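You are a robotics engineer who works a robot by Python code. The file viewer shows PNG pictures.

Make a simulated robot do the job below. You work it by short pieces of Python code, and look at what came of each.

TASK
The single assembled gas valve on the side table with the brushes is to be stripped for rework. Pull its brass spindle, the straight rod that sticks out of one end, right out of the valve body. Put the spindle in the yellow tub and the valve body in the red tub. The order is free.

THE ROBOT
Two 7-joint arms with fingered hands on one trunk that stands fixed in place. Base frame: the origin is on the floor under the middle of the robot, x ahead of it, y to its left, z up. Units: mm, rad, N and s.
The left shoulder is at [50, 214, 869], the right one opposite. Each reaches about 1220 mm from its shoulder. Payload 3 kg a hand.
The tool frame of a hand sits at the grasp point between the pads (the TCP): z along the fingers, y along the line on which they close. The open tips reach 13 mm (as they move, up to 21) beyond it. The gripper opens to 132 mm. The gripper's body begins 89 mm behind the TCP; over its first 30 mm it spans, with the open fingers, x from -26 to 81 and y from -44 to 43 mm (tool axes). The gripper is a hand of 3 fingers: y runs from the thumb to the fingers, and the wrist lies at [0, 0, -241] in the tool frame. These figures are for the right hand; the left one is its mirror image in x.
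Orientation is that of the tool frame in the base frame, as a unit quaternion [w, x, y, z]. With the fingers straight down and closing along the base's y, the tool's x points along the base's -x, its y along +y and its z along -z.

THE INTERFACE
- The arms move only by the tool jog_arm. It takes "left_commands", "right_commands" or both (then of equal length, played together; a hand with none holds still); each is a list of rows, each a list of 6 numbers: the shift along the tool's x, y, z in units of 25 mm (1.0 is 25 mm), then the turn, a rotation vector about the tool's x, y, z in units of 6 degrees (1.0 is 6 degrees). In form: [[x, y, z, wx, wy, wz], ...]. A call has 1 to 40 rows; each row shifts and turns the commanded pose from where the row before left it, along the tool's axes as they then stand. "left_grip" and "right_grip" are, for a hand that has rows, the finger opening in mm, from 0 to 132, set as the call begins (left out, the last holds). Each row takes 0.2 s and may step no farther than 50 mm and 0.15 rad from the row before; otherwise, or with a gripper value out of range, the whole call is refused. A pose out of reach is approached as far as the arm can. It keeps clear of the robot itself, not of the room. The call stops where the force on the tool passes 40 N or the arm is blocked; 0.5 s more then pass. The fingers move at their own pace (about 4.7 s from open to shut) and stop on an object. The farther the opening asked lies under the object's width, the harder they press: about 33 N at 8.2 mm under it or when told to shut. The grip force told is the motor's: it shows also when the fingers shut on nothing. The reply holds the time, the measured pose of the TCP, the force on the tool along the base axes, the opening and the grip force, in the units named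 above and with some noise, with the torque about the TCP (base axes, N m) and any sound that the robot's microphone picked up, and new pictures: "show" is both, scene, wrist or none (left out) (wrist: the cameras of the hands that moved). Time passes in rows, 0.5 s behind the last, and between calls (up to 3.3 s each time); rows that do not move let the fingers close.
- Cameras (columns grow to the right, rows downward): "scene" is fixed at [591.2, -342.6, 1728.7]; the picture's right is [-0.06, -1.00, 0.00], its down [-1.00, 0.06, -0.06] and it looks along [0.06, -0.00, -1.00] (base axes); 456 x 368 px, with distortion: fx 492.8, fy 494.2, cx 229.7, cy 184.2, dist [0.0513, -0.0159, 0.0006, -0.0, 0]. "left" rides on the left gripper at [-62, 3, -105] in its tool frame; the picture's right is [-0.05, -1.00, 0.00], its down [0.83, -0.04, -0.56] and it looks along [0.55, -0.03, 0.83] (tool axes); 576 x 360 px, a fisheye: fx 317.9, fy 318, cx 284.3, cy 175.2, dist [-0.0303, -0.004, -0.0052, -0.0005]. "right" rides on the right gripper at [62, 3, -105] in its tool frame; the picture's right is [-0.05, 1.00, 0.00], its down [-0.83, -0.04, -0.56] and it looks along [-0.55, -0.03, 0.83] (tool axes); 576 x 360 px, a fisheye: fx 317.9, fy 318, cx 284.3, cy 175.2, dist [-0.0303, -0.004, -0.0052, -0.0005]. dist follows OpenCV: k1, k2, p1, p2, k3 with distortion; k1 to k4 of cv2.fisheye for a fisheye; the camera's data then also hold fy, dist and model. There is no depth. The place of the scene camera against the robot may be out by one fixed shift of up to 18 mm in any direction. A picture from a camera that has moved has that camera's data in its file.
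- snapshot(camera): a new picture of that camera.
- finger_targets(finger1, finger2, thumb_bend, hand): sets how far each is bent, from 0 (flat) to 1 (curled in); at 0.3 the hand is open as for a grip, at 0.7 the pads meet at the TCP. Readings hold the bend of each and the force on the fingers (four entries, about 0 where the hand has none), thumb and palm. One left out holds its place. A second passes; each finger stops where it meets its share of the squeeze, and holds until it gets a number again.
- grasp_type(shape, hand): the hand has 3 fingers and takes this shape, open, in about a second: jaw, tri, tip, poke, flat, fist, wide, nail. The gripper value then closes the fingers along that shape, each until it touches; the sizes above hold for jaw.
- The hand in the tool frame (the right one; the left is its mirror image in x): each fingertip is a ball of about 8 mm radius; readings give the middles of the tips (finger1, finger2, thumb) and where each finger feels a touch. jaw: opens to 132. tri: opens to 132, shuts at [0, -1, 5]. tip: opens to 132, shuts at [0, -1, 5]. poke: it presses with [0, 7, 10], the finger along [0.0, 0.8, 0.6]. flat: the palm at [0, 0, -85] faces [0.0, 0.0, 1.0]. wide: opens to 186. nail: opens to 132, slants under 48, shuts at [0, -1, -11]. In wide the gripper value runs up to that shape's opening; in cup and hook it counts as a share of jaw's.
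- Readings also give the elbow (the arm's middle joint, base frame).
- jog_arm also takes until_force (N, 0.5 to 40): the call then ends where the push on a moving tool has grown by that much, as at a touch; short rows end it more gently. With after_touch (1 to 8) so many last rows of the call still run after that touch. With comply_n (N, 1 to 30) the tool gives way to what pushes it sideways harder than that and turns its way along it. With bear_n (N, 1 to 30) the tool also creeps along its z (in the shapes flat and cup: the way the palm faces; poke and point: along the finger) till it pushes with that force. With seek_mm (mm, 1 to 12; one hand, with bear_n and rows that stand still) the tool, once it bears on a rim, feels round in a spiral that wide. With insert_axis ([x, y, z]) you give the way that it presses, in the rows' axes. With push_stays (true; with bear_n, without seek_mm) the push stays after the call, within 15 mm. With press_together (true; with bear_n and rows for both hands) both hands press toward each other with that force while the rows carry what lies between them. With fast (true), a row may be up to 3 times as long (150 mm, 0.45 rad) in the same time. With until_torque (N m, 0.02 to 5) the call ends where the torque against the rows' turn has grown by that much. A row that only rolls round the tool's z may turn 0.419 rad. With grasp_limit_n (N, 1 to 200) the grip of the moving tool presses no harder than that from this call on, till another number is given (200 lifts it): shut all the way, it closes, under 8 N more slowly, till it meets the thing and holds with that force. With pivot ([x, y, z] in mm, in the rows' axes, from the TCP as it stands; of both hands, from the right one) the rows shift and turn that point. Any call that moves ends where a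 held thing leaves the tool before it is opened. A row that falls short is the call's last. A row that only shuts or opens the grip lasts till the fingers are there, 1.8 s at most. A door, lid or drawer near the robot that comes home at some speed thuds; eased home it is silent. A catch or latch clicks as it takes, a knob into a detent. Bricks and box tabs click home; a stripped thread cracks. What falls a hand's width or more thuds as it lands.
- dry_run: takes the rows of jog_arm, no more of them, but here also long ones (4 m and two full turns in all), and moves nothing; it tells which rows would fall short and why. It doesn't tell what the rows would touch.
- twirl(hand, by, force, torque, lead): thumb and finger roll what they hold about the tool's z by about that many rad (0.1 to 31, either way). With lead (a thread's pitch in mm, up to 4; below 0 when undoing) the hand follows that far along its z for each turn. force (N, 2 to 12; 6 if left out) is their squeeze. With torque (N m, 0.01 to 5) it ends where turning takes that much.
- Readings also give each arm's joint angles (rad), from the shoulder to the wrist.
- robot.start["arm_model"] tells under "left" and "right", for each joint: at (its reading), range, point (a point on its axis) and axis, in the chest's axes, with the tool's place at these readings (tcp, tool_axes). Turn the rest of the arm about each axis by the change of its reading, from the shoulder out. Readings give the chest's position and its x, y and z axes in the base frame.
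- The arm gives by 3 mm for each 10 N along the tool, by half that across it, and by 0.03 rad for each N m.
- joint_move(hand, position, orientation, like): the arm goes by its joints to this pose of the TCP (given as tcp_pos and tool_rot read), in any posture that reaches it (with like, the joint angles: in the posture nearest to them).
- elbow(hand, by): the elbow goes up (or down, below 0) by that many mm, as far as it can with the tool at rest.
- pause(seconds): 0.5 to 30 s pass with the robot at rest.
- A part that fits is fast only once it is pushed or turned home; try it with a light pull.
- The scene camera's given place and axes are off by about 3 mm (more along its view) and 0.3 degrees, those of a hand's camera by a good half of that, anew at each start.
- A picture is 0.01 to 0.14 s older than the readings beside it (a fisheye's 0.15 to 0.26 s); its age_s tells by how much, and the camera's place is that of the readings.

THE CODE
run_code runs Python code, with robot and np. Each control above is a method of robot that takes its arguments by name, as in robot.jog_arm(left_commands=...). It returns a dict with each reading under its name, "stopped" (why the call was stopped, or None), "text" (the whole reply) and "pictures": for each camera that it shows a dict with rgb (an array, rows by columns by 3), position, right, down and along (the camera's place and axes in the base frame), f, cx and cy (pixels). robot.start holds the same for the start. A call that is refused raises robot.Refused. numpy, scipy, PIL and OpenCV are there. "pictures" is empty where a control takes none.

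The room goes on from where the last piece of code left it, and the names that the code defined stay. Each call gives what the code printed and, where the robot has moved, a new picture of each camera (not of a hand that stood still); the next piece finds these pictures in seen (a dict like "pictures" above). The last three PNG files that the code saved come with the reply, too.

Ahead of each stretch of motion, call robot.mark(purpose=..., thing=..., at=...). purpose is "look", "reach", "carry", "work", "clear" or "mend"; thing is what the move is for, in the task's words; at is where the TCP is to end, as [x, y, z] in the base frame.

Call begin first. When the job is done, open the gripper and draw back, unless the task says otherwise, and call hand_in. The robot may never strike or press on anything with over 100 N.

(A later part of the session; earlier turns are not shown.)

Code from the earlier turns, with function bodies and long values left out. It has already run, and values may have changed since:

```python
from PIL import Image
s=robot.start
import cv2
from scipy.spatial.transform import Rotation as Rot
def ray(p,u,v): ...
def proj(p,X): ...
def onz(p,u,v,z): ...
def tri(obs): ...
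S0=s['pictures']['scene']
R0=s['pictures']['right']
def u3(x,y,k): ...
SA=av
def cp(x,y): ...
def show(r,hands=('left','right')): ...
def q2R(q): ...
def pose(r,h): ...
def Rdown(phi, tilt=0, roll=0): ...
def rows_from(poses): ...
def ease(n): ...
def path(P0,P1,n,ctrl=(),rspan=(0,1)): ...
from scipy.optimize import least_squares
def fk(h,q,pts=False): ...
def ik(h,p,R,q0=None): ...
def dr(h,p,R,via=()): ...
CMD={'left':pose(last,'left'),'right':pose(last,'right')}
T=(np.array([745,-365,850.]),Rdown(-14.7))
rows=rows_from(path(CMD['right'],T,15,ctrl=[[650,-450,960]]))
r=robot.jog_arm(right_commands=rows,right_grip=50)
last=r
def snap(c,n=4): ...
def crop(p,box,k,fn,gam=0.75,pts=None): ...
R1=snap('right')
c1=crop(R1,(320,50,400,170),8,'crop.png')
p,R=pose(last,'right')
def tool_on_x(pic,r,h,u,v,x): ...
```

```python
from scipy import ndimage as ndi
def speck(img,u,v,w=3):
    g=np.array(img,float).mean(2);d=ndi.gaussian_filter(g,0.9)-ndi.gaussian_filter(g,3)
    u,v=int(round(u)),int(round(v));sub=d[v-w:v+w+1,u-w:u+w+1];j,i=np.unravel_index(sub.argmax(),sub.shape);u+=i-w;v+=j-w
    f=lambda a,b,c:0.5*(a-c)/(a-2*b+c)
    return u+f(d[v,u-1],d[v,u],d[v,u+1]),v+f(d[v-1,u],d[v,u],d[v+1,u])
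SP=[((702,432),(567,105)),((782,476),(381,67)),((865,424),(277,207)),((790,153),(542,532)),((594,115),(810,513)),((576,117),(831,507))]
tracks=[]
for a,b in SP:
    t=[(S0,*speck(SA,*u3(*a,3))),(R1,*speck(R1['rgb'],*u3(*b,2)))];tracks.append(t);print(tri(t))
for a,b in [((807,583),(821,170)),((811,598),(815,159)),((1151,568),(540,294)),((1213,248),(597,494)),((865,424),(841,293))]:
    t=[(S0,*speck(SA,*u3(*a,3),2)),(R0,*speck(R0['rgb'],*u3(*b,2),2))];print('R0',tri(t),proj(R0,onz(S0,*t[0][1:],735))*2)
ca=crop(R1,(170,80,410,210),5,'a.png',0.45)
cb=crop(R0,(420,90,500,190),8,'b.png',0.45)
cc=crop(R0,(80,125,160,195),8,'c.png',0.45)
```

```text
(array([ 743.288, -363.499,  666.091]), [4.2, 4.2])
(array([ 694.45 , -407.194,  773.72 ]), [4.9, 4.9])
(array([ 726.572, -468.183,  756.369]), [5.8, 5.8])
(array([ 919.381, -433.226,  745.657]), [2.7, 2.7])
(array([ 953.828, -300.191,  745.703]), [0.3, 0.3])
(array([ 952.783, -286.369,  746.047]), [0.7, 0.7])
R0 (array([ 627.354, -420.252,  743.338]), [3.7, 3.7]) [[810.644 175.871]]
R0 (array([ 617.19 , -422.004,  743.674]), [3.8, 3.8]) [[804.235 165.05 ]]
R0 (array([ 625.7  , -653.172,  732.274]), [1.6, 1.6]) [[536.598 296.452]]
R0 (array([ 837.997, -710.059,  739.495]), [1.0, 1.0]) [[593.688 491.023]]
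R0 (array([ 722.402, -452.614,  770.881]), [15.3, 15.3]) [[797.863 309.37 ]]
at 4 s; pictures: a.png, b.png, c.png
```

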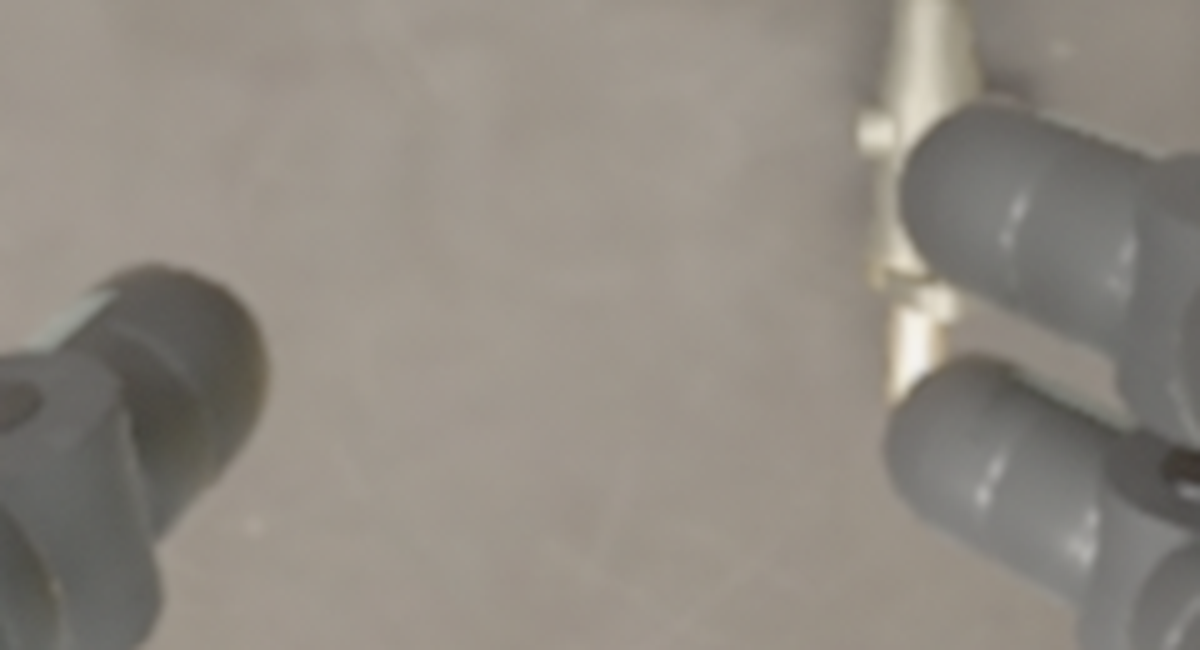

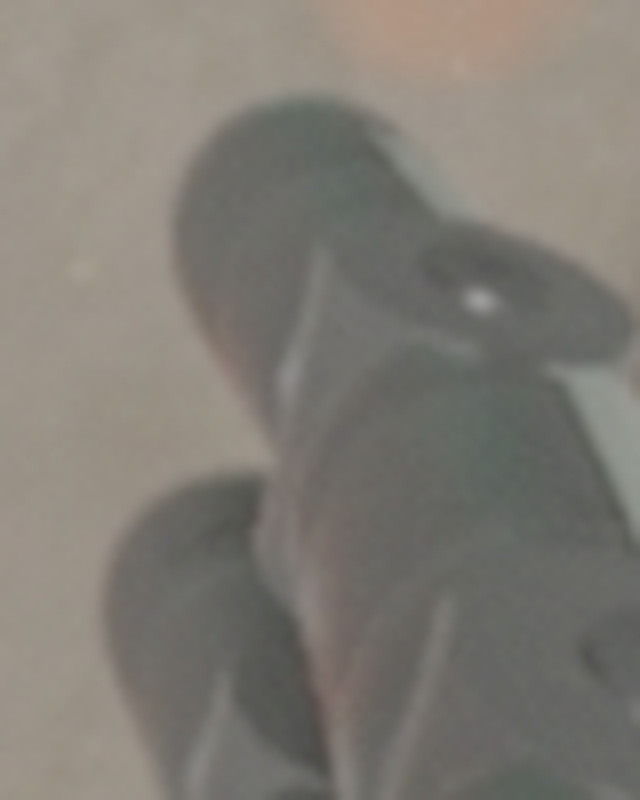

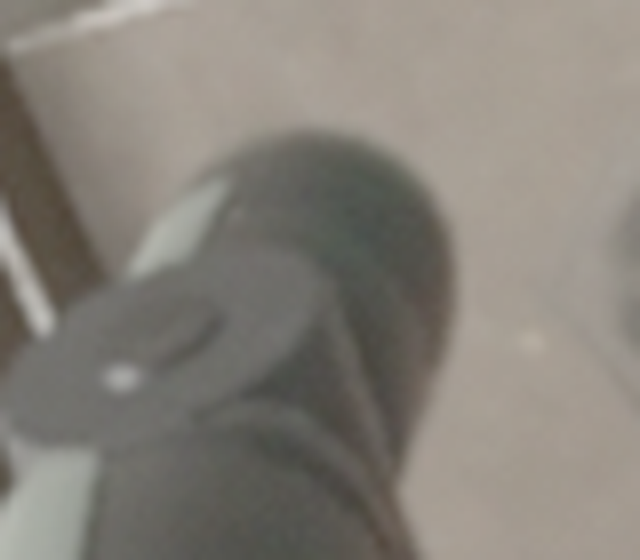

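```python
r1=last
R0['tp']=pose(s,'right');R1['tp']=pose(r1,'right')
def adjS(x):
    p=dict(S0);Q=Rot.from_rotvec(x[3:6]).as_matrix();p['position']=S0['position']+x[:3]
    for k in('right','down','along'):p[k]=Q@S0[k]
    return p
def adjH(pic,x):
    p=dict(pic);R=pic['tp'][1];Q=Rot.from_rotvec(R@x[3:6]).as_matrix();p['position']=pic['position']+R@x[:3]
    for k in('right','down','along'):p[k]=Q@pic[k]
    return p
tipobs=[(R1,r1['right_fingertips'],[ca(998,197),ca(975,444),ca(164,369)]),(R0,s['right_fingertips'],[cb(311,242),cb(234,604),cc(311,281)])]
TR=[(t,0) for t in tracks]
for a,b in [((807,583),(821,170)),((811,598),(815,159)),((1151,568),(540,294)),((1213,248),(597,494))]:
    TR.append(([(S0,*speck(SA,*u3(*a,3),2)),(R0,*speck(R0['rgb'],*u3(*b,2),2))],0))
TR[1][0].append((R0,*cb(80,267)))
TR.append(([(S0,*u3(1329,165,3)),(R0,*u3(555,548,2)),(R1,*u3(75,558,2))],3))
TR.append(([(S0,*cp(366,752)),(R1,*c1(280,90))],6))
TR.append(([(S0,*cp(478,532)),(R1,*c1(174,452))],6))
X0=np.array([onz(S0,*t[0][1:],740)[:2] for t,h in TR])
def res(x):
    S=adjS(x[:6]);o=[x[:3]/10,x[3:6]/0.004,x[6:9]/1.8,x[9:12]/0.003]
    for (t,h),xy in zip(TR,x[13:].reshape(-1,2)):
        for pic,u,v in t:
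            o.append((proj(S if pic is S0 else adjH(pic,x[6:12]),[*xy,x[12]+h])[0]-[u,v])/(0.4 if pic is S0 else 0.7))
    for pic,tp,uv in tipobs:
        o.append(((proj(adjH(pic,x[6:12]),np.array(tp)@pic['tp'][1].T+pic['tp'][0])-uv)/1.5).ravel())
    return np.concatenate(o)
o=least_squares(res,np.r_[np.zeros(12),740,X0.ravel()],x_scale='jac');x=o.x
print(x[:13],np.sqrt(np.diag(np.linalg.inv(o.jac.T@o.jac)))[:13],np.sqrt(np.mean(o.fun**2)));print(o.fun)
XS,XR,ZT=x[:6],x[6:12],x[12];Sc=adjS(XS);R1c=adjH(R1,XR);R0c=adjH(R0,XR)
for nm,q in [('sp tip',(487,145)),('sp base',(440,378)),('noz tip',(366,752)),('side tip',(256,460)),('stub',(482,532))]: print(nm,onz(Sc,*cp(*q),ZT+6))
print('NL',tri([(Sc,*u3(380,348,3)),(R0c,*u3(1124,253,2)),(R1c,*u3(1149,200,2))]))
print('NR',tri([(Sc,*u3(543,400,3)),(R0c,*u3(1047,255,2)),(R1c,*u3(945,131,2))]))
print('FL',tri([(Sc,*u3(435,184,3)),(R0c,*u3(1093,361,2)),(R1c,*u3(1050,444,2))]))
```

```text
[ -6.174  -3.141  -7.57    0.002   0.002  -0.004  -1.038  -1.997  -2.29   -0.004  -0.003   0.001 763.184] [3.483 3.381 2.79  0.003 0.004 0.002 0.454 0.413 0.613 0.002 0.002 0.002 1.134] 0.6576020128703275
[-0.617 -0.314 -0.757  0.459  0.425 -0.986 -0.576 -1.109 -1.272 -1.399 -1.027  0.399  0.24  -0.042  0.122 -0.057  0.352  0.047 -0.08  -0.272  0.78   0.682
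 -0.884  0.893 -0.407  0.809  0.206  0.324  0.23   0.338  0.419 -0.194  0.329 -0.254  0.196 -0.19   0.123 -0.247  0.182  0.417  0.441  0.479  0.123  0.394
  0.346  0.462  0.183  0.377  0.433  0.396  0.136  0.108  0.282  0.116 -0.801 -0.425 -2.835  0.02   1.646 -0.999 -0.074 -0.325 -0.074 -0.177 -0.233 -1.34
 -0.299 -0.793 -0.275 -0.676 -1.12   0.934  0.296  0.566  0.285 -0.754  0.588  0.141 -0.182  0.198]
sp tip [ 812.269 -340.165  769.184]
sp base [ 784.083 -332.573  769.184]
noz tip [ 738.978 -320.612  769.184]
side tip [ 775.531 -309.544  769.184]
stub [ 764.901 -336.449  769.184]
NL (array([ 780.963, -163.653,  811.335]), [1.0, 1.8, 0.9])
NR (array([ 742.53 , -262.034,  809.888]), [1.1, 1.5, 1.0])
FL (array([ 881.444, -205.59 ,  814.785]), [0.8, 1.9, 1.3])
at 4 s; pictures: none, as the robot has not moved
```

```python
def ortho(pic,O,ex,ey,xr,yr,k,fn,gam=0.7,grid=10):
    xs=np.arange(xr[0],xr[1],1/k);ys=np.arange(yr[1],yr[0],-1/k)
    X,Y=np.meshgrid(xs,ys);P=np.array(O)+X.reshape(-1,1)*ex+Y.reshape(-1,1)*ey
    uv=proj(pic,P).reshape(*X.shape,2).astype(np.float32)
    im=cv2.remap((255*(np.array(pic['rgb'],np.float32)/255)**gam).astype(np.float32),uv[...,0],uv[...,1],cv2.INTER_CUBIC).clip(0,255).astype(np.uint8)
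    ov=im.copy()
    for gx in range(int(np.ceil(xr[0]/grid))*grid,xr[1],grid):
        c=int((gx-xr[0])*k);cv2.line(ov,(c,0),(c,im.shape[0]),(0,255,255),1)
    for gy in range(int(np.ceil(yr[0]/grid))*grid,yr[1],grid):
        c=int((yr[1]-gy)*k);cv2.line(ov,(0,c),(im.shape[1],c),(0,255,255),1)
    im=cv2.addWeighted(im,.7,ov,.3,0)
    for gx in range(int(np.ceil(xr[0]/grid))*grid,xr[1],grid): cv2.putText(im,str(gx),(int((gx-xr[0])*k)+2,14),0,.45,(255,255,255),1)
    for gy in range(int(np.ceil(yr[0]/grid))*grid,yr[1],grid): cv2.putText(im,str(gy),(2,int((yr[1]-gy)*k)-2),0,.45,(255,255,255),1)
    Image.fromarray(im).save(fn);return im
a=np.radians(-14.9);EX=np.array([np.cos(a),np.sin(a),0]);EY=np.array([-np.sin(a),np.cos(a),0]);EZ=np.array([0,0,1.])
O=np.array([784.1,-332.6,ZT+6])
ortho(R1c,O,EX,EY,(-60,40),(-25,30),11,'a.png');Sc['rgb']=SA;ortho(Sc,O,EX,EY,(-60,40),(-25,30),11,'b.png')
ortho(Sc,[O[0],O[1],813],EX,EY,(-80,80),(-20,170),5,'c.png');
```

```text
at 4 s; pictures: a.png, b.png, c.png
```

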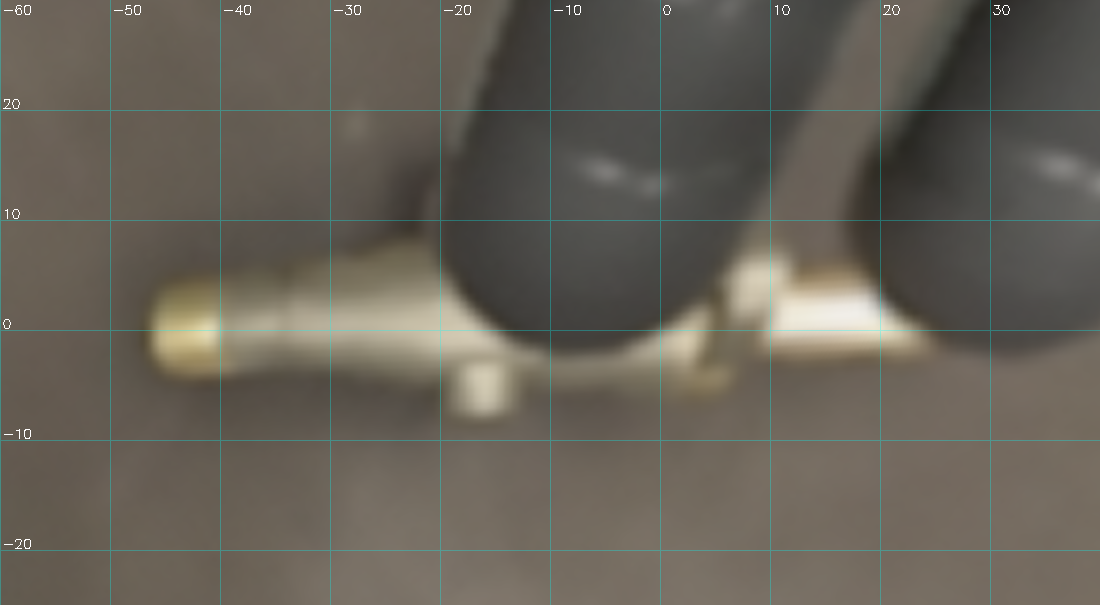

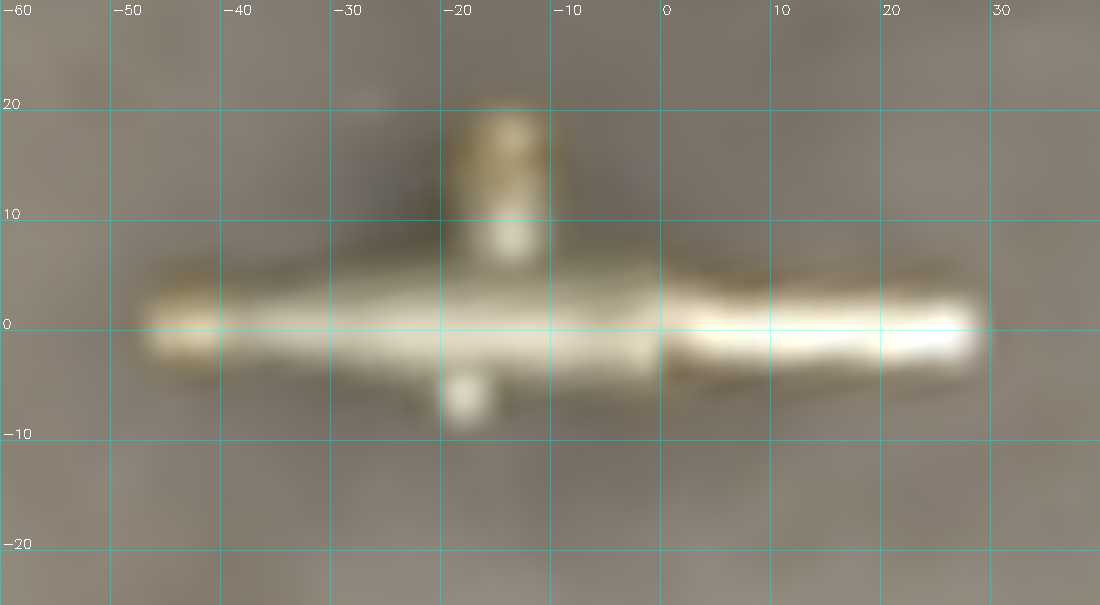

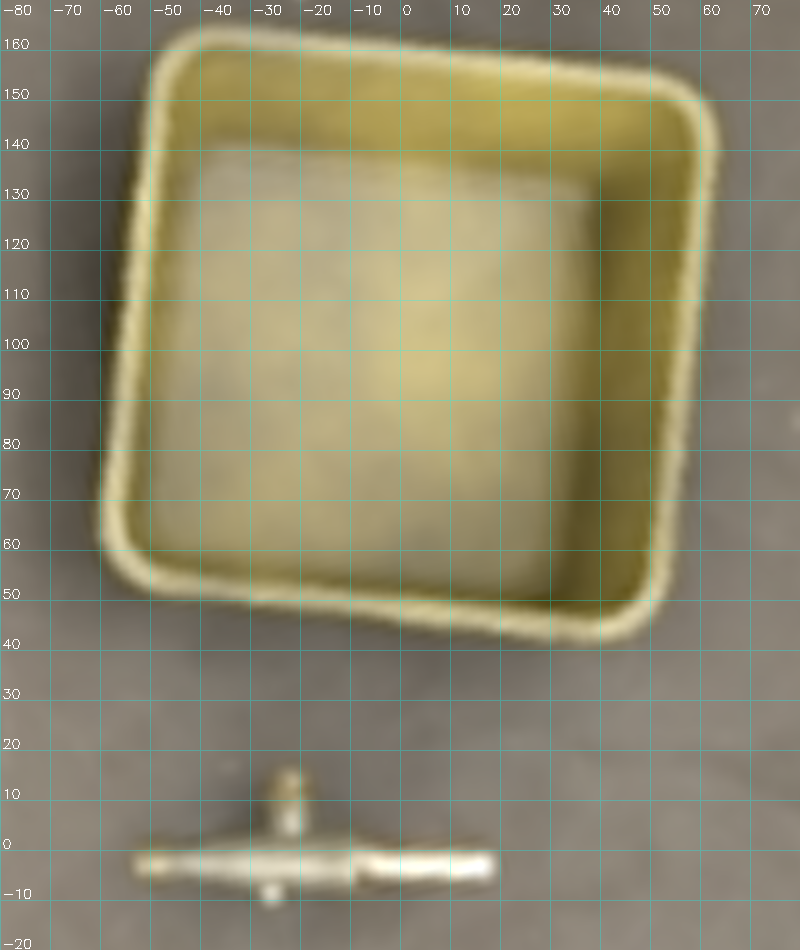

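```python
T=(O+EX*-13.5+EY*-21+EZ*(815-O[2]),Rdown(-14.9))
rows=rows_from(path(CMD['right'],T,5))
r=robot.jog_arm(right_commands=rows,right_grip=62);last=r;r2=r;CMD['right']=T
print(T[0]);show(r,['right'])
R2=snap('right',6);R2['tp']=pose(r,'right');R2c=adjH(R2,XR)
ortho(R2c,O,EX,EY,(-60,40),(-25,30),11,'a.png');
c2=crop(R2,(0,0,576,360),2,'right.png',0.55)
```

```text
[ 765.654 -349.423  815.   ]
t 5.8 stopped None
  right tcp_pos [765.4, -349.7, 815.4]
  right tool_rot [-0.002, 0.128, 0.992, -0.001]
  right contact_force [0.1, -0.2, 0.5]
  right moment [0.0, 0.03, 0.01]
  right opening 60.9
  right finger_force 0.1
  right shape jaw
  right bend [0.52, 0.52, 0.52]
  right finger forces [0.0, 0.1, 0.0, 0.0, 0.0, 0.1]
  right fingertips [[11.6, 37.9, 4.9], [-11.9, 37.7, 4.7], [0.3, -40.0, 3.2]]
  right joint angles [0.099, 0.365, 0.065, 0.183, -0.065, 0.44, -1.511]
  right elbow [544.6, -303.8, 1210.8]
  * right joints allow a turn about the tool's z of [4.712, -1.396]
at 6 s; pictures: scene, right, a.png, right.png
```

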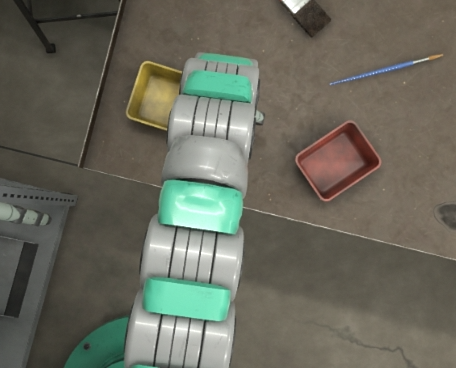

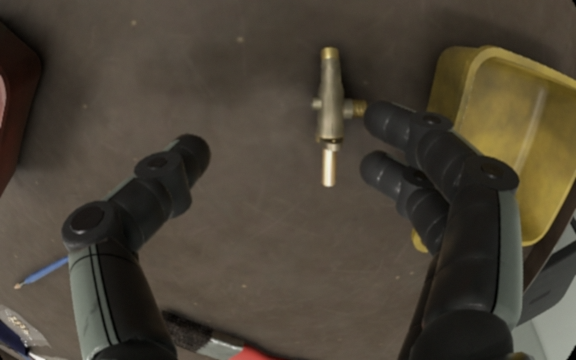

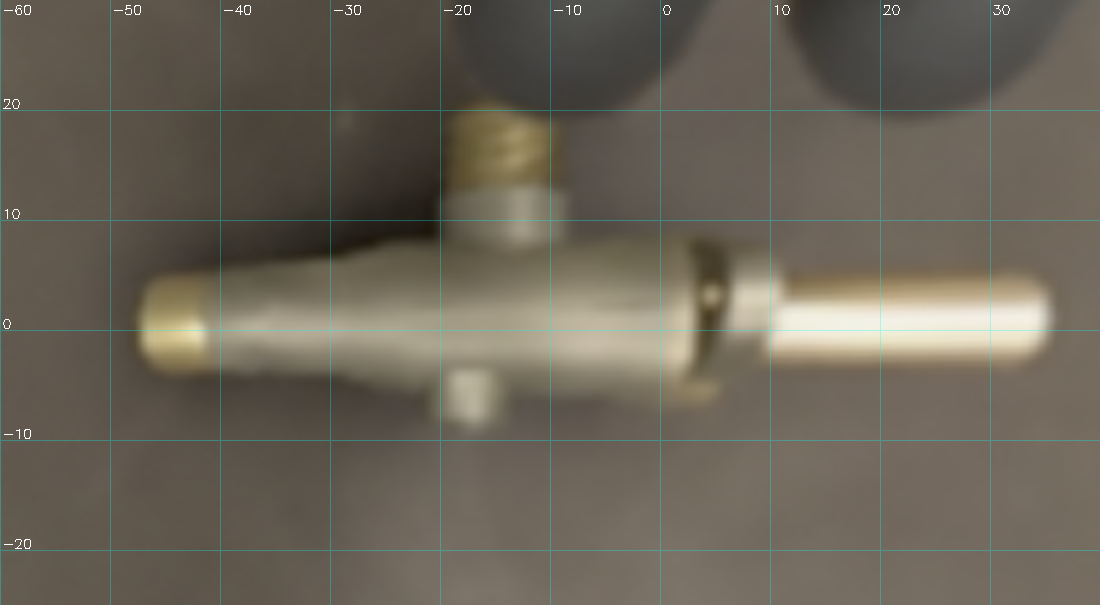

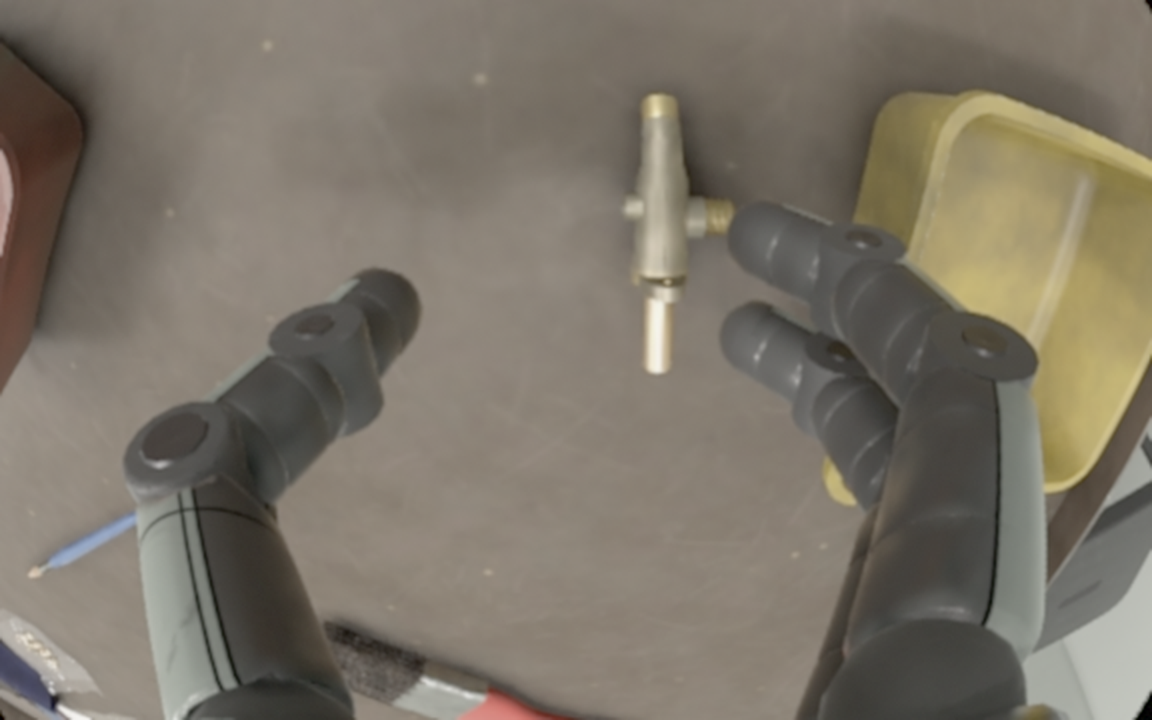

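```python
for i,b in enumerate([(480,79),(267,45),(170,212),(488,572),(795,554),(823,546)]):
    TR[i][0].append((R2,*speck(R2['rgb'],*u3(*b,2),2)))
TR[10][0].append((R2,*u3(28,577,2)))
def uvpix(pic,u,v): return tuple(proj(pic,O+u*EX+v*EY)[0])
TR[11][0].append((R2,*uvpix(R2c,-47.3,0.5)))
TR[12][0].append((R2,*uvpix(R2c,-17.5,-8.7)))
TR.append(([(R1,*speck(R1['rgb'],*u3(764,179,2),2)),(R2,*speck(R2['rgb'],*u3(731,166,2),2))],0))
TR.append(([(S0,*cp(486,150)),(R2,*uvpix(R2c,32.5,1.0))],6.75))
X0=np.array([onz(t[0][0],*t[0][1:],763)[:2] for t,h in TR])
o=least_squares(res,np.r_[XS,XR,ZT,X0.ravel()],x_scale='jac',loss='soft_l1');x=o.x
print(x[:13],np.sqrt(np.mean(o.fun**2)));print(o.fun)
XS,XR,ZT=x[:6],x[6:12],x[12];Sc=adjS(XS);Sc['rgb']=SA;R1c=adjH(R1,XR);R0c=adjH(R0,XR);R2c=adjH(R2,XR)
O[2]=ZT+6.75
ortho(R2c,O,EX,EY,(-60,40),(-25,30),11,'a.png');ortho(Sc,O,EX,EY,(-60,40),(-25,30),11,'b.png')
for nm,pic,rr,L in [('132',R0c,s,[(479.5,127),(504,175),(100,168),(87,220)]),('61',R2c,r2,[(431,119),(492,170.5),(157.5,163),(87,218)]),('49',R1c,r1,[(417.5,118),(483.5,168),(168,161.5),(94.5,215.5)])]:
    print(nm,[tool_on_x(pic,rr,'right',u,v,xx)[1:] for (u,v),xx in zip(L,[21.5,22.5,10,11.5])],rr['right_fingertips'][0])
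print('NR',tri([(Sc,*u3(543,400,3)),(R0c,*u3(1047,255,2)),(R1c,*u3(945,131,2)),(R2c,*u3(962,98,2))]))
print('rim edge in valve axes',[np.array([EX,EY])@(onz(R2c,*u3(*q,2),812)-O) for q in [(912,250),(935,150),(826,470)]])
```

```text
[ -6.883  -1.916  -8.507   0.001   0.001  -0.004  -1.128  -2.429  -2.455  -0.007  -0.002   0.    763.783] 0.9018007203580913
[-0.688 -0.192 -0.851  0.284  0.328 -1.088 -0.627 -1.35  -1.364 -2.375 -0.619  0.078  0.353  0.243  0.155 -1.462  0.074  1.1    0.349 -0.021  0.044 -1.292
  0.32   0.632  0.058  0.503 -1.445  0.894 -0.135 -0.209 -0.277  1.231 -0.094  0.693  0.256  0.134 -0.215  0.806  0.128 -0.047  0.675 -0.608 -0.418  0.5
  0.098 -0.136  0.258 -0.521 -0.172  0.284  0.02   0.323  0.177  0.43  -0.033  0.301  0.092  0.417  0.024  0.284  0.185  0.381 -0.102  0.078 -0.101  0.278
 -0.259 -0.388 -3.695  0.386  0.27  -0.479  0.878 -1.673 -0.077 -0.179  0.376 -1.327 -0.329  0.692  0.569 -0.866 -1.384 -2.061  1.36   0.35   0.012 -1.664
 -0.006  0.945 -0.024 -4.57  -0.14  -0.778 -0.276 -0.691 -1.135  0.893  0.362  0.591  0.109 -0.794  0.427  0.059 -0.215  0.259]
132 [array([ 65.099, -23.395]), array([ 54.947, -52.899]), array([-69.081, -19.442]), array([-56.699, -50.267])] [11.9, 73.8, 4.6]
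61 [array([ 49.284, -15.434]), array([ 53.419, -49.297]), array([-45.797, -17.066]), array([-58.984, -48.419])] [11.6, 37.9, 4.9]
49 [array([ 44.78 , -15.855]), array([ 51.631, -48.998]), array([-41.279, -17.305]), array([-56.117, -48.003])] [12.3, 33.2, 5.1]
NR (array([ 741.981, -261.744,  811.263]), [1.1, 1.8, 1.0, 0.3])
rim edge in valve axes [array([-24.528,  50.623]), array([-47.11 ,  52.216]), array([38.226, 41.916])]
at 6 s; pictures: a.png, b.png
```

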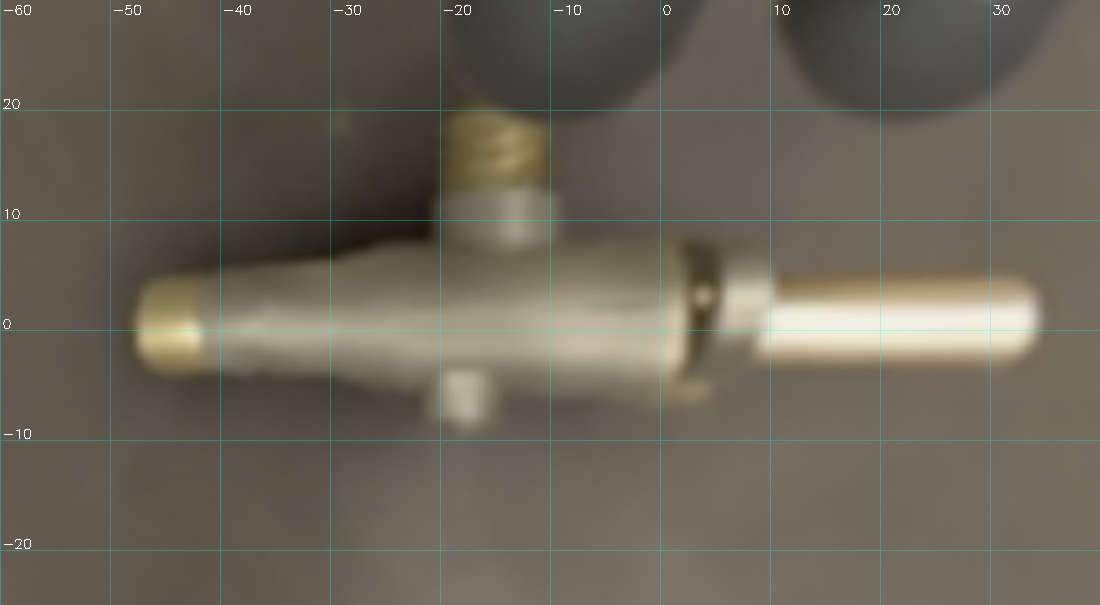

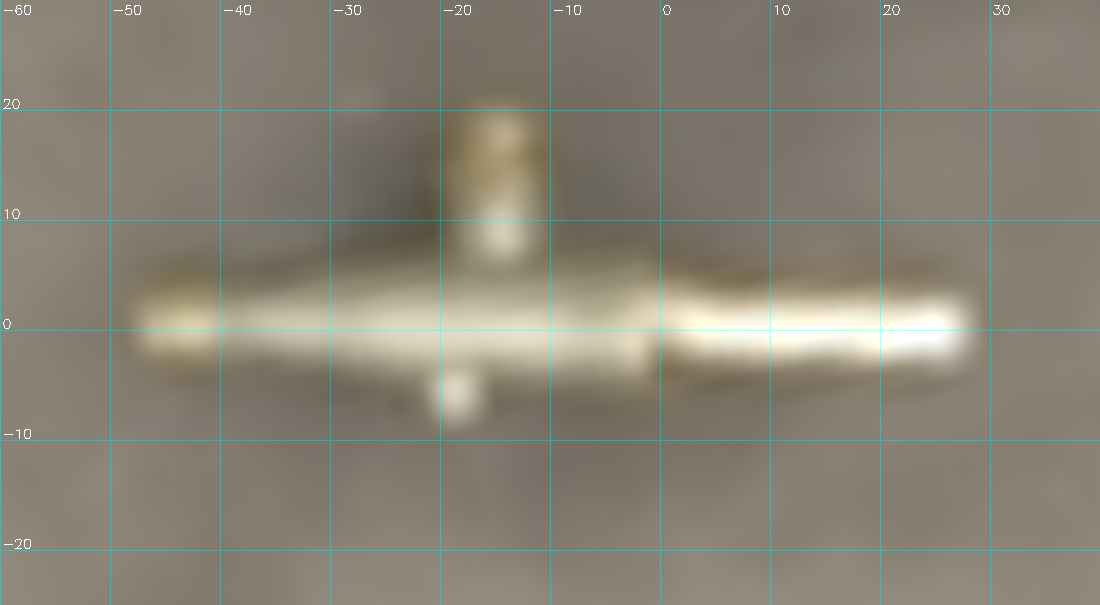

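```python
R2b=snap('right',12);R2b['tp']=R2['tp'];print(R2b['position']-R2['position'])
R2c['rgb']=(2*R2b['rgb']+R2['rgb'])/3
c3=crop(R2c,(295,35,385,200),7,'c.png',0.6)
i1=ortho(R1c,O,EX,EY,(-55,40),(-14,24),12,'t.jpg');i2=ortho(R2c,O,EX,EY,(-55,40),(-14,24),12,'t.jpg');i3=ortho(Sc,O,EX,EY,(-55,40),(-14,24),12,'t.jpg')
Image.fromarray(np.vstack([i1,i2,i3])).save('a.png')
for p in (R1c,R2c,Sc): print(np.array([EX,EY,EZ])@(p['position']-O))
```

```text
[ 0.  0. -0.]
[-90.739 -40.941 187.624]
[-75.963 -20.246 152.224]
[-190.001  -62.886  949.66 ]
at 6 s; pictures: c.png, a.png
```

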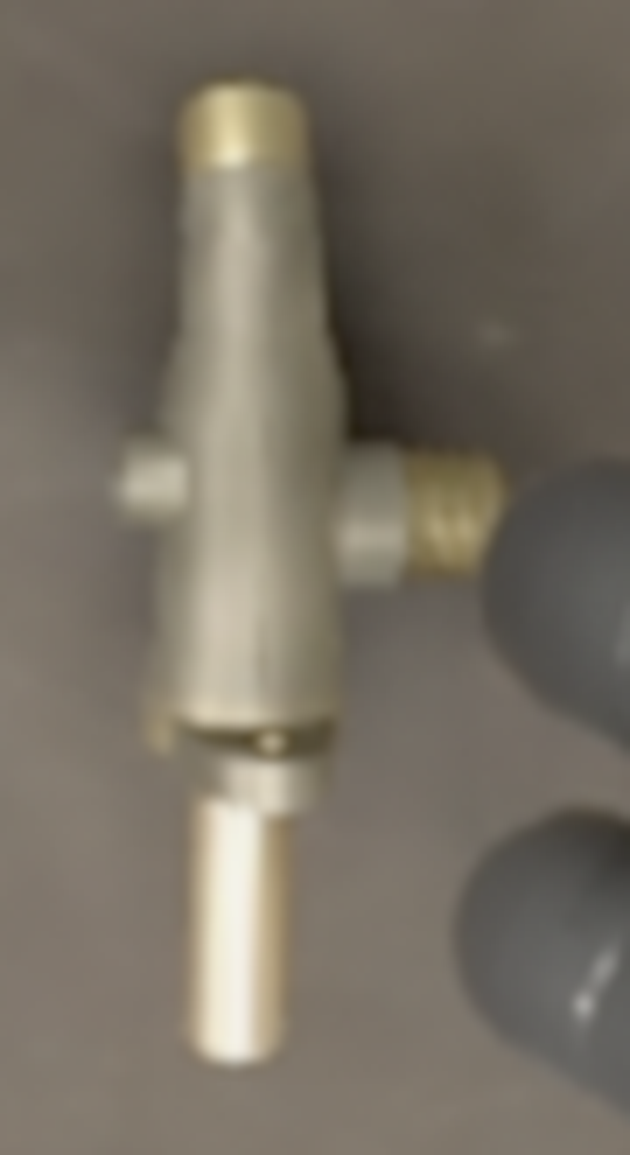

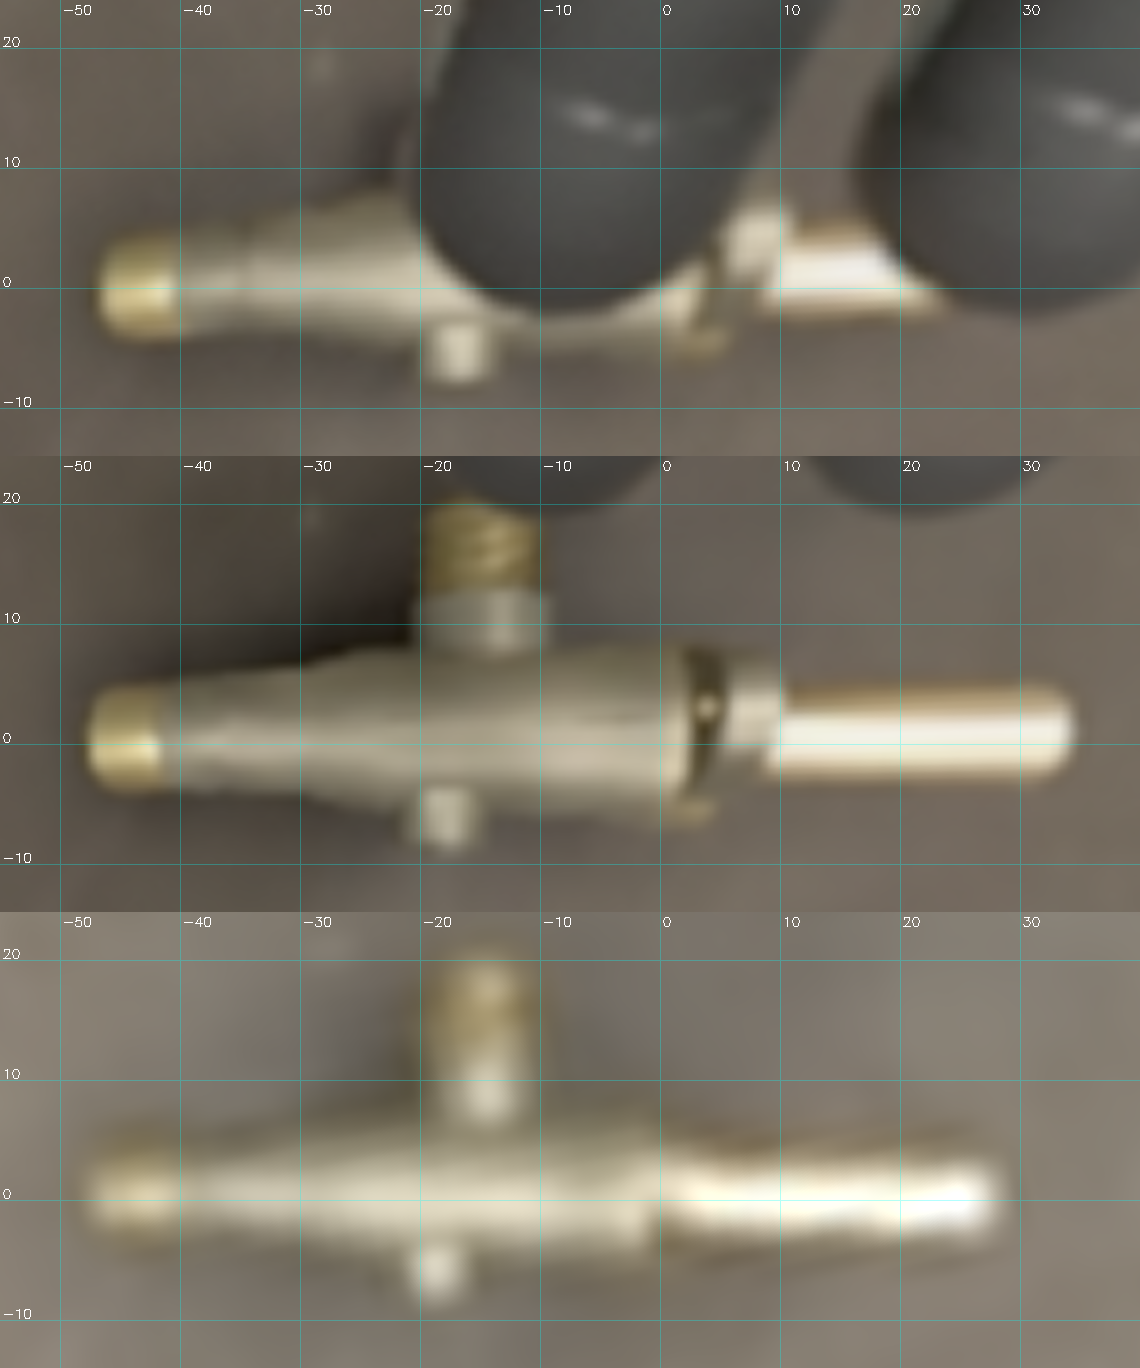

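```python
def V(u,v,z): return O+EX*u+EY*v+EZ*(z-O[2])
def inV(p): return np.r_[np.array([EX,EY])@(np.array(p)-O),p[2]]
for roll in (3,-3):
    RG=Rdown(-15.2,-6,roll)
    if RG[2,1]>0: break   # fingers' side higher, wrist leaning away from the tub
print(roll,RG)
P=path(CMD['right'],(V(-14.7,-20.5,787),RG),7)[:-1]
P+=[(V(-14.7,-20.5,z),RG) for z in np.arange(786.5,773,-1.0)]
r=robot.jog_arm(right_commands=rows_from(P),until_force=2.5);last=r;r3=r
show(r,['right']);p,R=pose(r,'right');print(inV(p),[inV(p+R@t) for t in r['right_fingertips']])
R3=snap('right',6);R3['tp']=pose(r,'right');R3c=adjH(R3,XR)
ortho(R3c,O,EX,EY,(-60,40),(-25,40),11,'a.png');
c2=crop(R3,(0,0,576,360),2,'right.png',0.55)
```

```text
-3 [[-0.958  0.262  0.115]
 [ 0.266  0.964  0.023]
 [-0.104  0.052 -0.993]]
t 10.3 stopped stopped in row 20 (right hand): the force on the tool changed by as much as was asked; the commanded pose now lies on the row's line, as far along as the tool got
  right tcp_pos [764.3, -350.5, 777.0]
  right tool_rot [0.055, 0.133, 0.989, 0.017]
  right contact_force [-1.0, -0.2, -0.3]
  right moment [-0.06, 0.04, 0.01]
  right opening 61.8
  right finger_force 0.1
  right shape jaw
  right bend [0.51, 0.51, 0.51]
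  right finger forces [0.0, 0.0, 0.0, 0.1, 0.8, 0.1]
  right fingertips [[11.1, 38.4, 5.3], [-11.4, 39.1, 4.9], [0.3, -40.0, 3.2]]
  right joint angles [0.099, 0.346, 0.087, 0.251, -0.049, 0.33, -1.536]
  right elbow [527.6, -316.6, 1203.7]
  * right_touch [None, None, [4.5, -44.9, 14.1]]
  * right joints allow a turn about the tool's z of [4.538, -1.396]
  * stopped in row 20 (right hand) the force on the tool changed by as much as was asked; the commanded pose now lies on the row's line, as far along as the tool got
[-14.532 -22.389 777.   ] [array([-24.833,  16.326, 772.431]), array([ -2.495,  16.786, 775.211]), array([-14.685, -62.187, 771.858])]
at 10 s; pictures: scene, right, a.png, right.png
```

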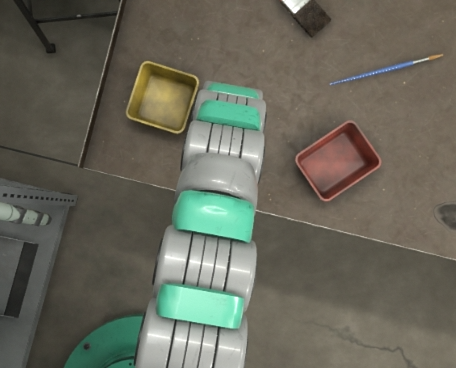

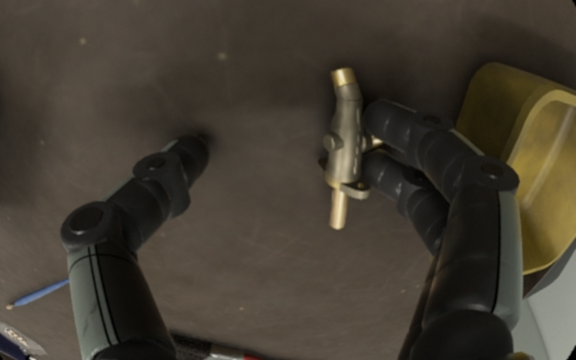

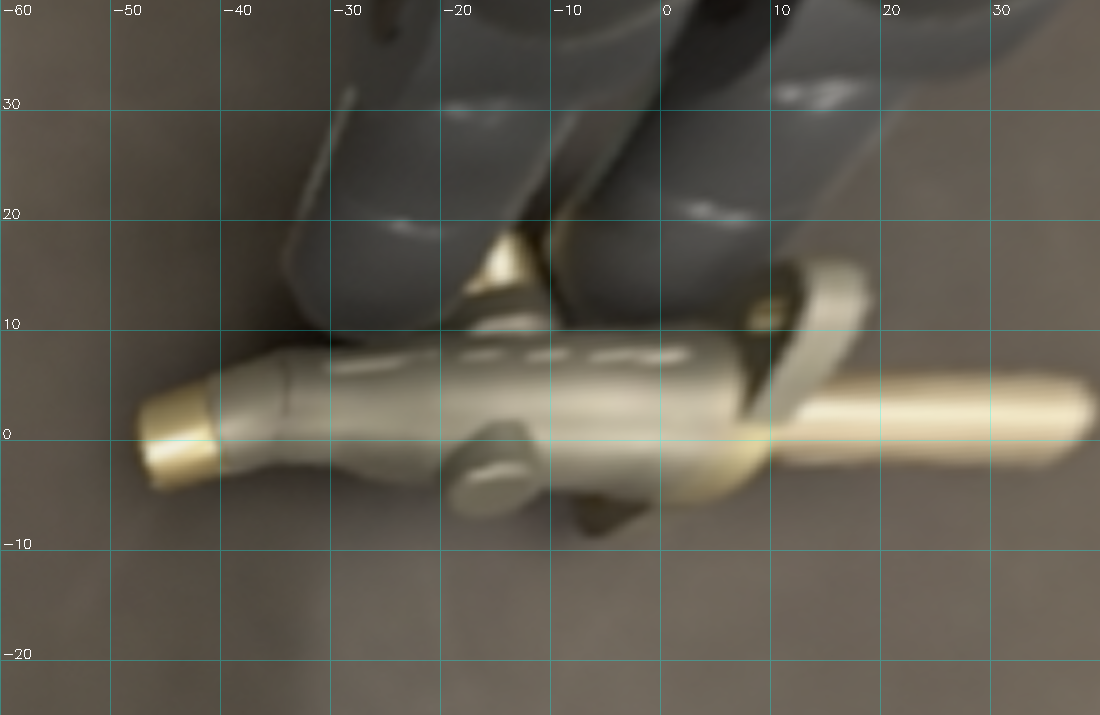

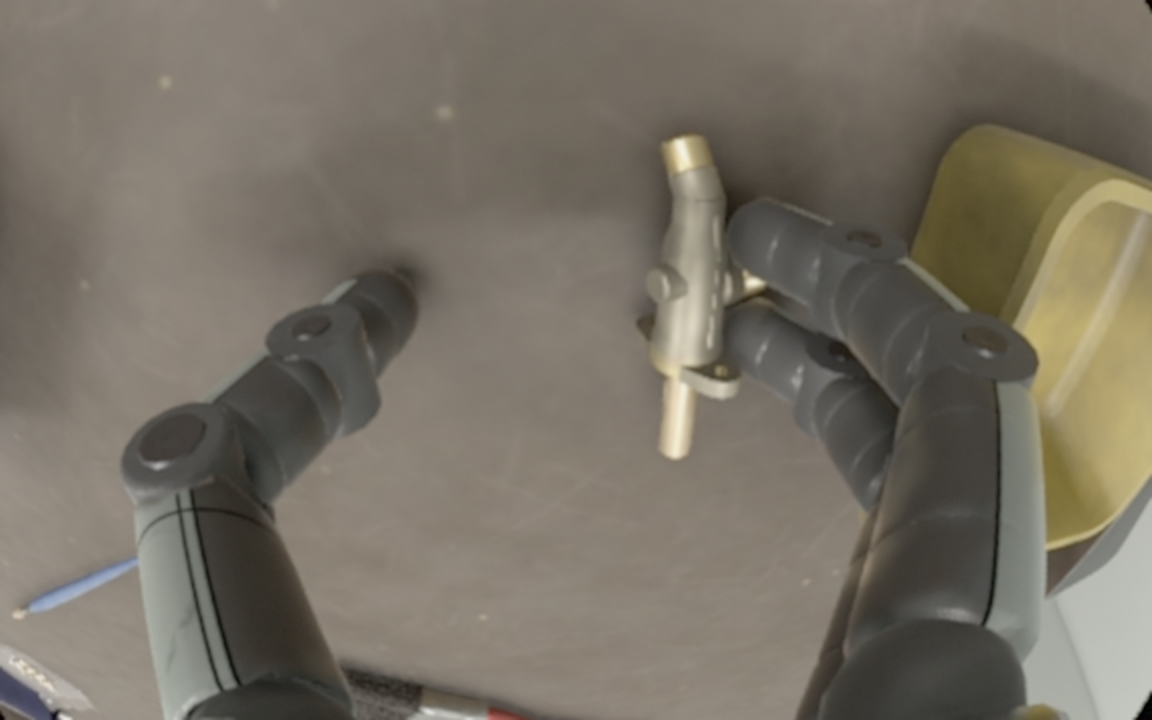

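```python
p,R=pose(last,'right')
P=[(p+(EY*14+EZ*0.8)*t,R) for t in np.linspace(0,1,9)]
rows=rows_from(P)+[[0]*6]*5
r=robot.jog_arm(right_commands=rows,right_grip=0);last=r;r4=r
show(r,['right']);p,R=pose(r,'right');print(inV(p),[inV(p+R@t) for t in r['right_fingertips']])
R4=snap('right',6);R4['tp']=pose(r,'right');R4c=adjH(R4,XR)
c4=crop(R4,(190,40,390,260),5,'a.png',0.55)
```

```text
t 13.1 stopped None
  right tcp_pos [767.9, -337.1, 775.2]
  right tool_rot [0.055, 0.132, 0.99, 0.018]
  right contact_force [-0.1, 0.4, 0.3]
  right moment [0.03, -0.02, -0.02]
  right opening 11.3
  right finger_force 23.0
  right shape jaw
  right bend [0.69, 0.69, 0.66]
  right finger forces [11.4, 11.2, 0.0, 0.1, 23.1, 0.1]
  right fingertips [[12.3, 11.4, 4.8], [-10.8, 9.6, 3.7], [0.0, -12.5, 2.3]]
  right joint angles [0.089, 0.347, 0.08, 0.25, -0.042, 0.33, -1.517]
  right elbow [532.7, -307.3, 1202.5]
  * left_mean force [-0.07, -0.07, 0.06]
  * right_mean force [-0.01, 0.15, 0.05]
  * right_touch [[10.5, 6.6, 2.3], [-11.5, 4.7, 2.0], [-0.2, -6.5, 0.5]]
  * right joints allow a turn about the tool's z of [4.363, -1.396]
[-14.498  -8.514 775.2  ] [array([-26.203,   3.203, 769.724]), array([ -3.348,   1.175, 773.13 ]), array([-14.289, -20.884, 772.289])]
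at 13 s; pictures: scene, right, a.png
```

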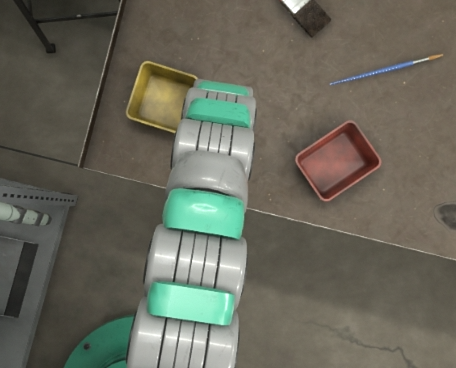

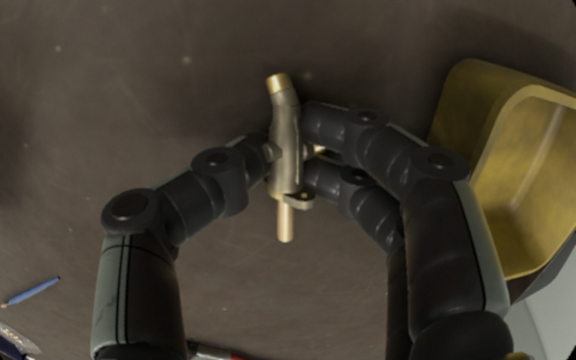

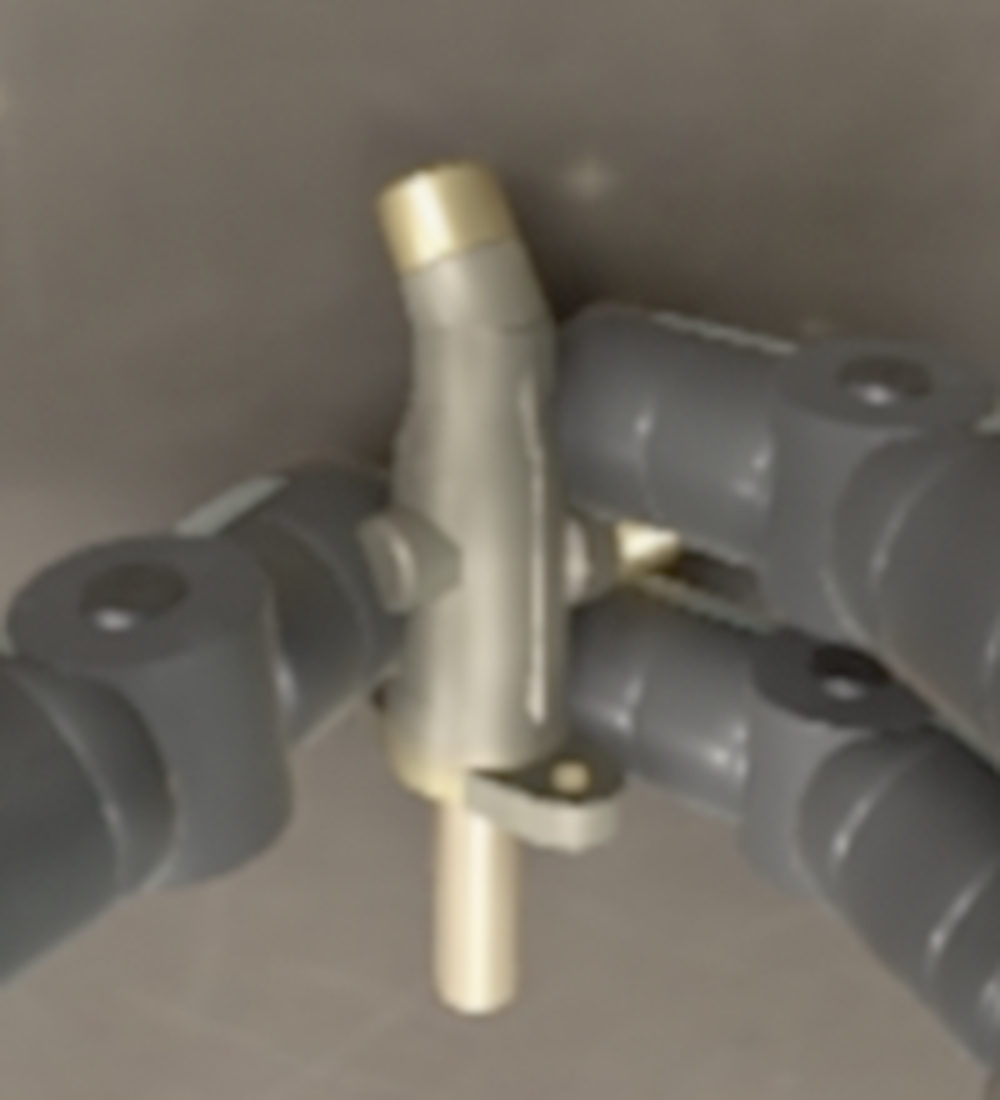

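```python
p,R=pose(r4,'right')
ortho(R4c,p+R@[0,0,0],-R[:,0],R[:,1],(-40,55),(-20,20),12,'a.png')
def rot(ax,deg): return Rot.from_rotvec(np.array(ax,float)/np.linalg.norm(ax)*np.radians(deg)).as_matrix()
YAW=29.
def left_R(a,alpha,roll):
    # a: pull direction. n: pinch line. 
    dn=np.array([0,0,-1.]);z0=dn-a*(a@dn);z0/=np.linalg.norm(z0)
    R=np.stack([-a,np.cross(z0,-a),z0],1)
    return R@rot([1,0,0],roll)@rot([0,1,0],alpha)@rot([0,0,1],YAW)
PIN=np.array([6,-0.5,4.5])
RM=Rdown(72,0,0);a=-RM[:,0]
M=np.array([712,-255,850.]);PM=M-a*33
for roll in (10,20):
  for al in (30,35):
    RL=left_R(a,al,roll);PL=M-RL@PIN;PRE=PL-RL[:,2]*40
    lp=[CMD['left'],(PRE,RL),(PL,RL),(PL+a*45,RL)];rp=[(p,R),(PM,RM),(PM,RM),(PM,RM)]
    print(roll,al,RL[:,2],'a in tool',RL.T@a,ik('left',PL,RL)[0]);print('  ',robot.dry_run(left_commands=rows_from(lp),right_commands=rows_from(rp))['text'])
```

```text
10 30 [-0.011 -0.522 -0.853] a in tool [-0.757  0.42  -0.5  ] [-0.459  0.455  0.042 -0.017  0.495  0.54   2.733]
   every row is in reach
left fingertips at the last pose, as now bent (base frame): [[692.0, -154.0, 815.0], [673.0, -167.0, 824.0], [779.0, -257.0, 878.0]]
right fingertips at the last pose, as now bent (base frame): [[688.0, -293.0, 847.0], [696.0, -271.0, 848.0], [713.0, -289.0, 850.0]]
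10 35 [-0.042 -0.589 -0.807] a in tool [-0.716  0.397 -0.574] [-0.435  0.461  0.049 -0.012  0.588  0.535  2.688]
   every row is in reach
left fingertips at the last pose, as now bent (base frame): [[691.0, -157.0, 811.0], [673.0, -169.0, 821.0], [779.0, -256.0, 881.0]]
right fingertips at the last pose, as now bent (base frame): [[688.0, -293.0, 847.0], [696.0, -271.0, 848.0], [713.0, -289.0, 850.0]]
20 30 [ 0.127 -0.567 -0.814] a in tool [-0.757  0.42  -0.5  ] [-0.488  0.384  0.069  0.138  0.508  0.375  2.429]
   every row is in reach
left fingertips at the last pose, as now bent (base frame): [[698.0, -156.0, 807.0], [679.0, -169.0, 813.0], [774.0, -256.0, 889.0]]
right fingertips at the last pose, as now bent (base frame): [[688.0, -293.0, 847.0], [696.0, -271.0, 848.0], [713.0, -289.0, 850.0]]
20 35 [ 0.089 -0.632 -0.77 ] a in tool [-0.716  0.397 -0.574] [-0.461  0.394  0.077  0.136  0.613  0.385  2.34 ]
   every row is in reach
left fingertips at the last pose, as now bent (base frame): [[699.0, -159.0, 803.0], [679.0, -171.0, 811.0], [773.0, -254.0, 891.0]]
right fingertips at the last pose, as now bent (base frame): [[688.0, -293.0, 847.0], [696.0, -271.0, 848.0], [713.0, -289.0, 850.0]]
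at 13 s; pictures: scene, a.png
```

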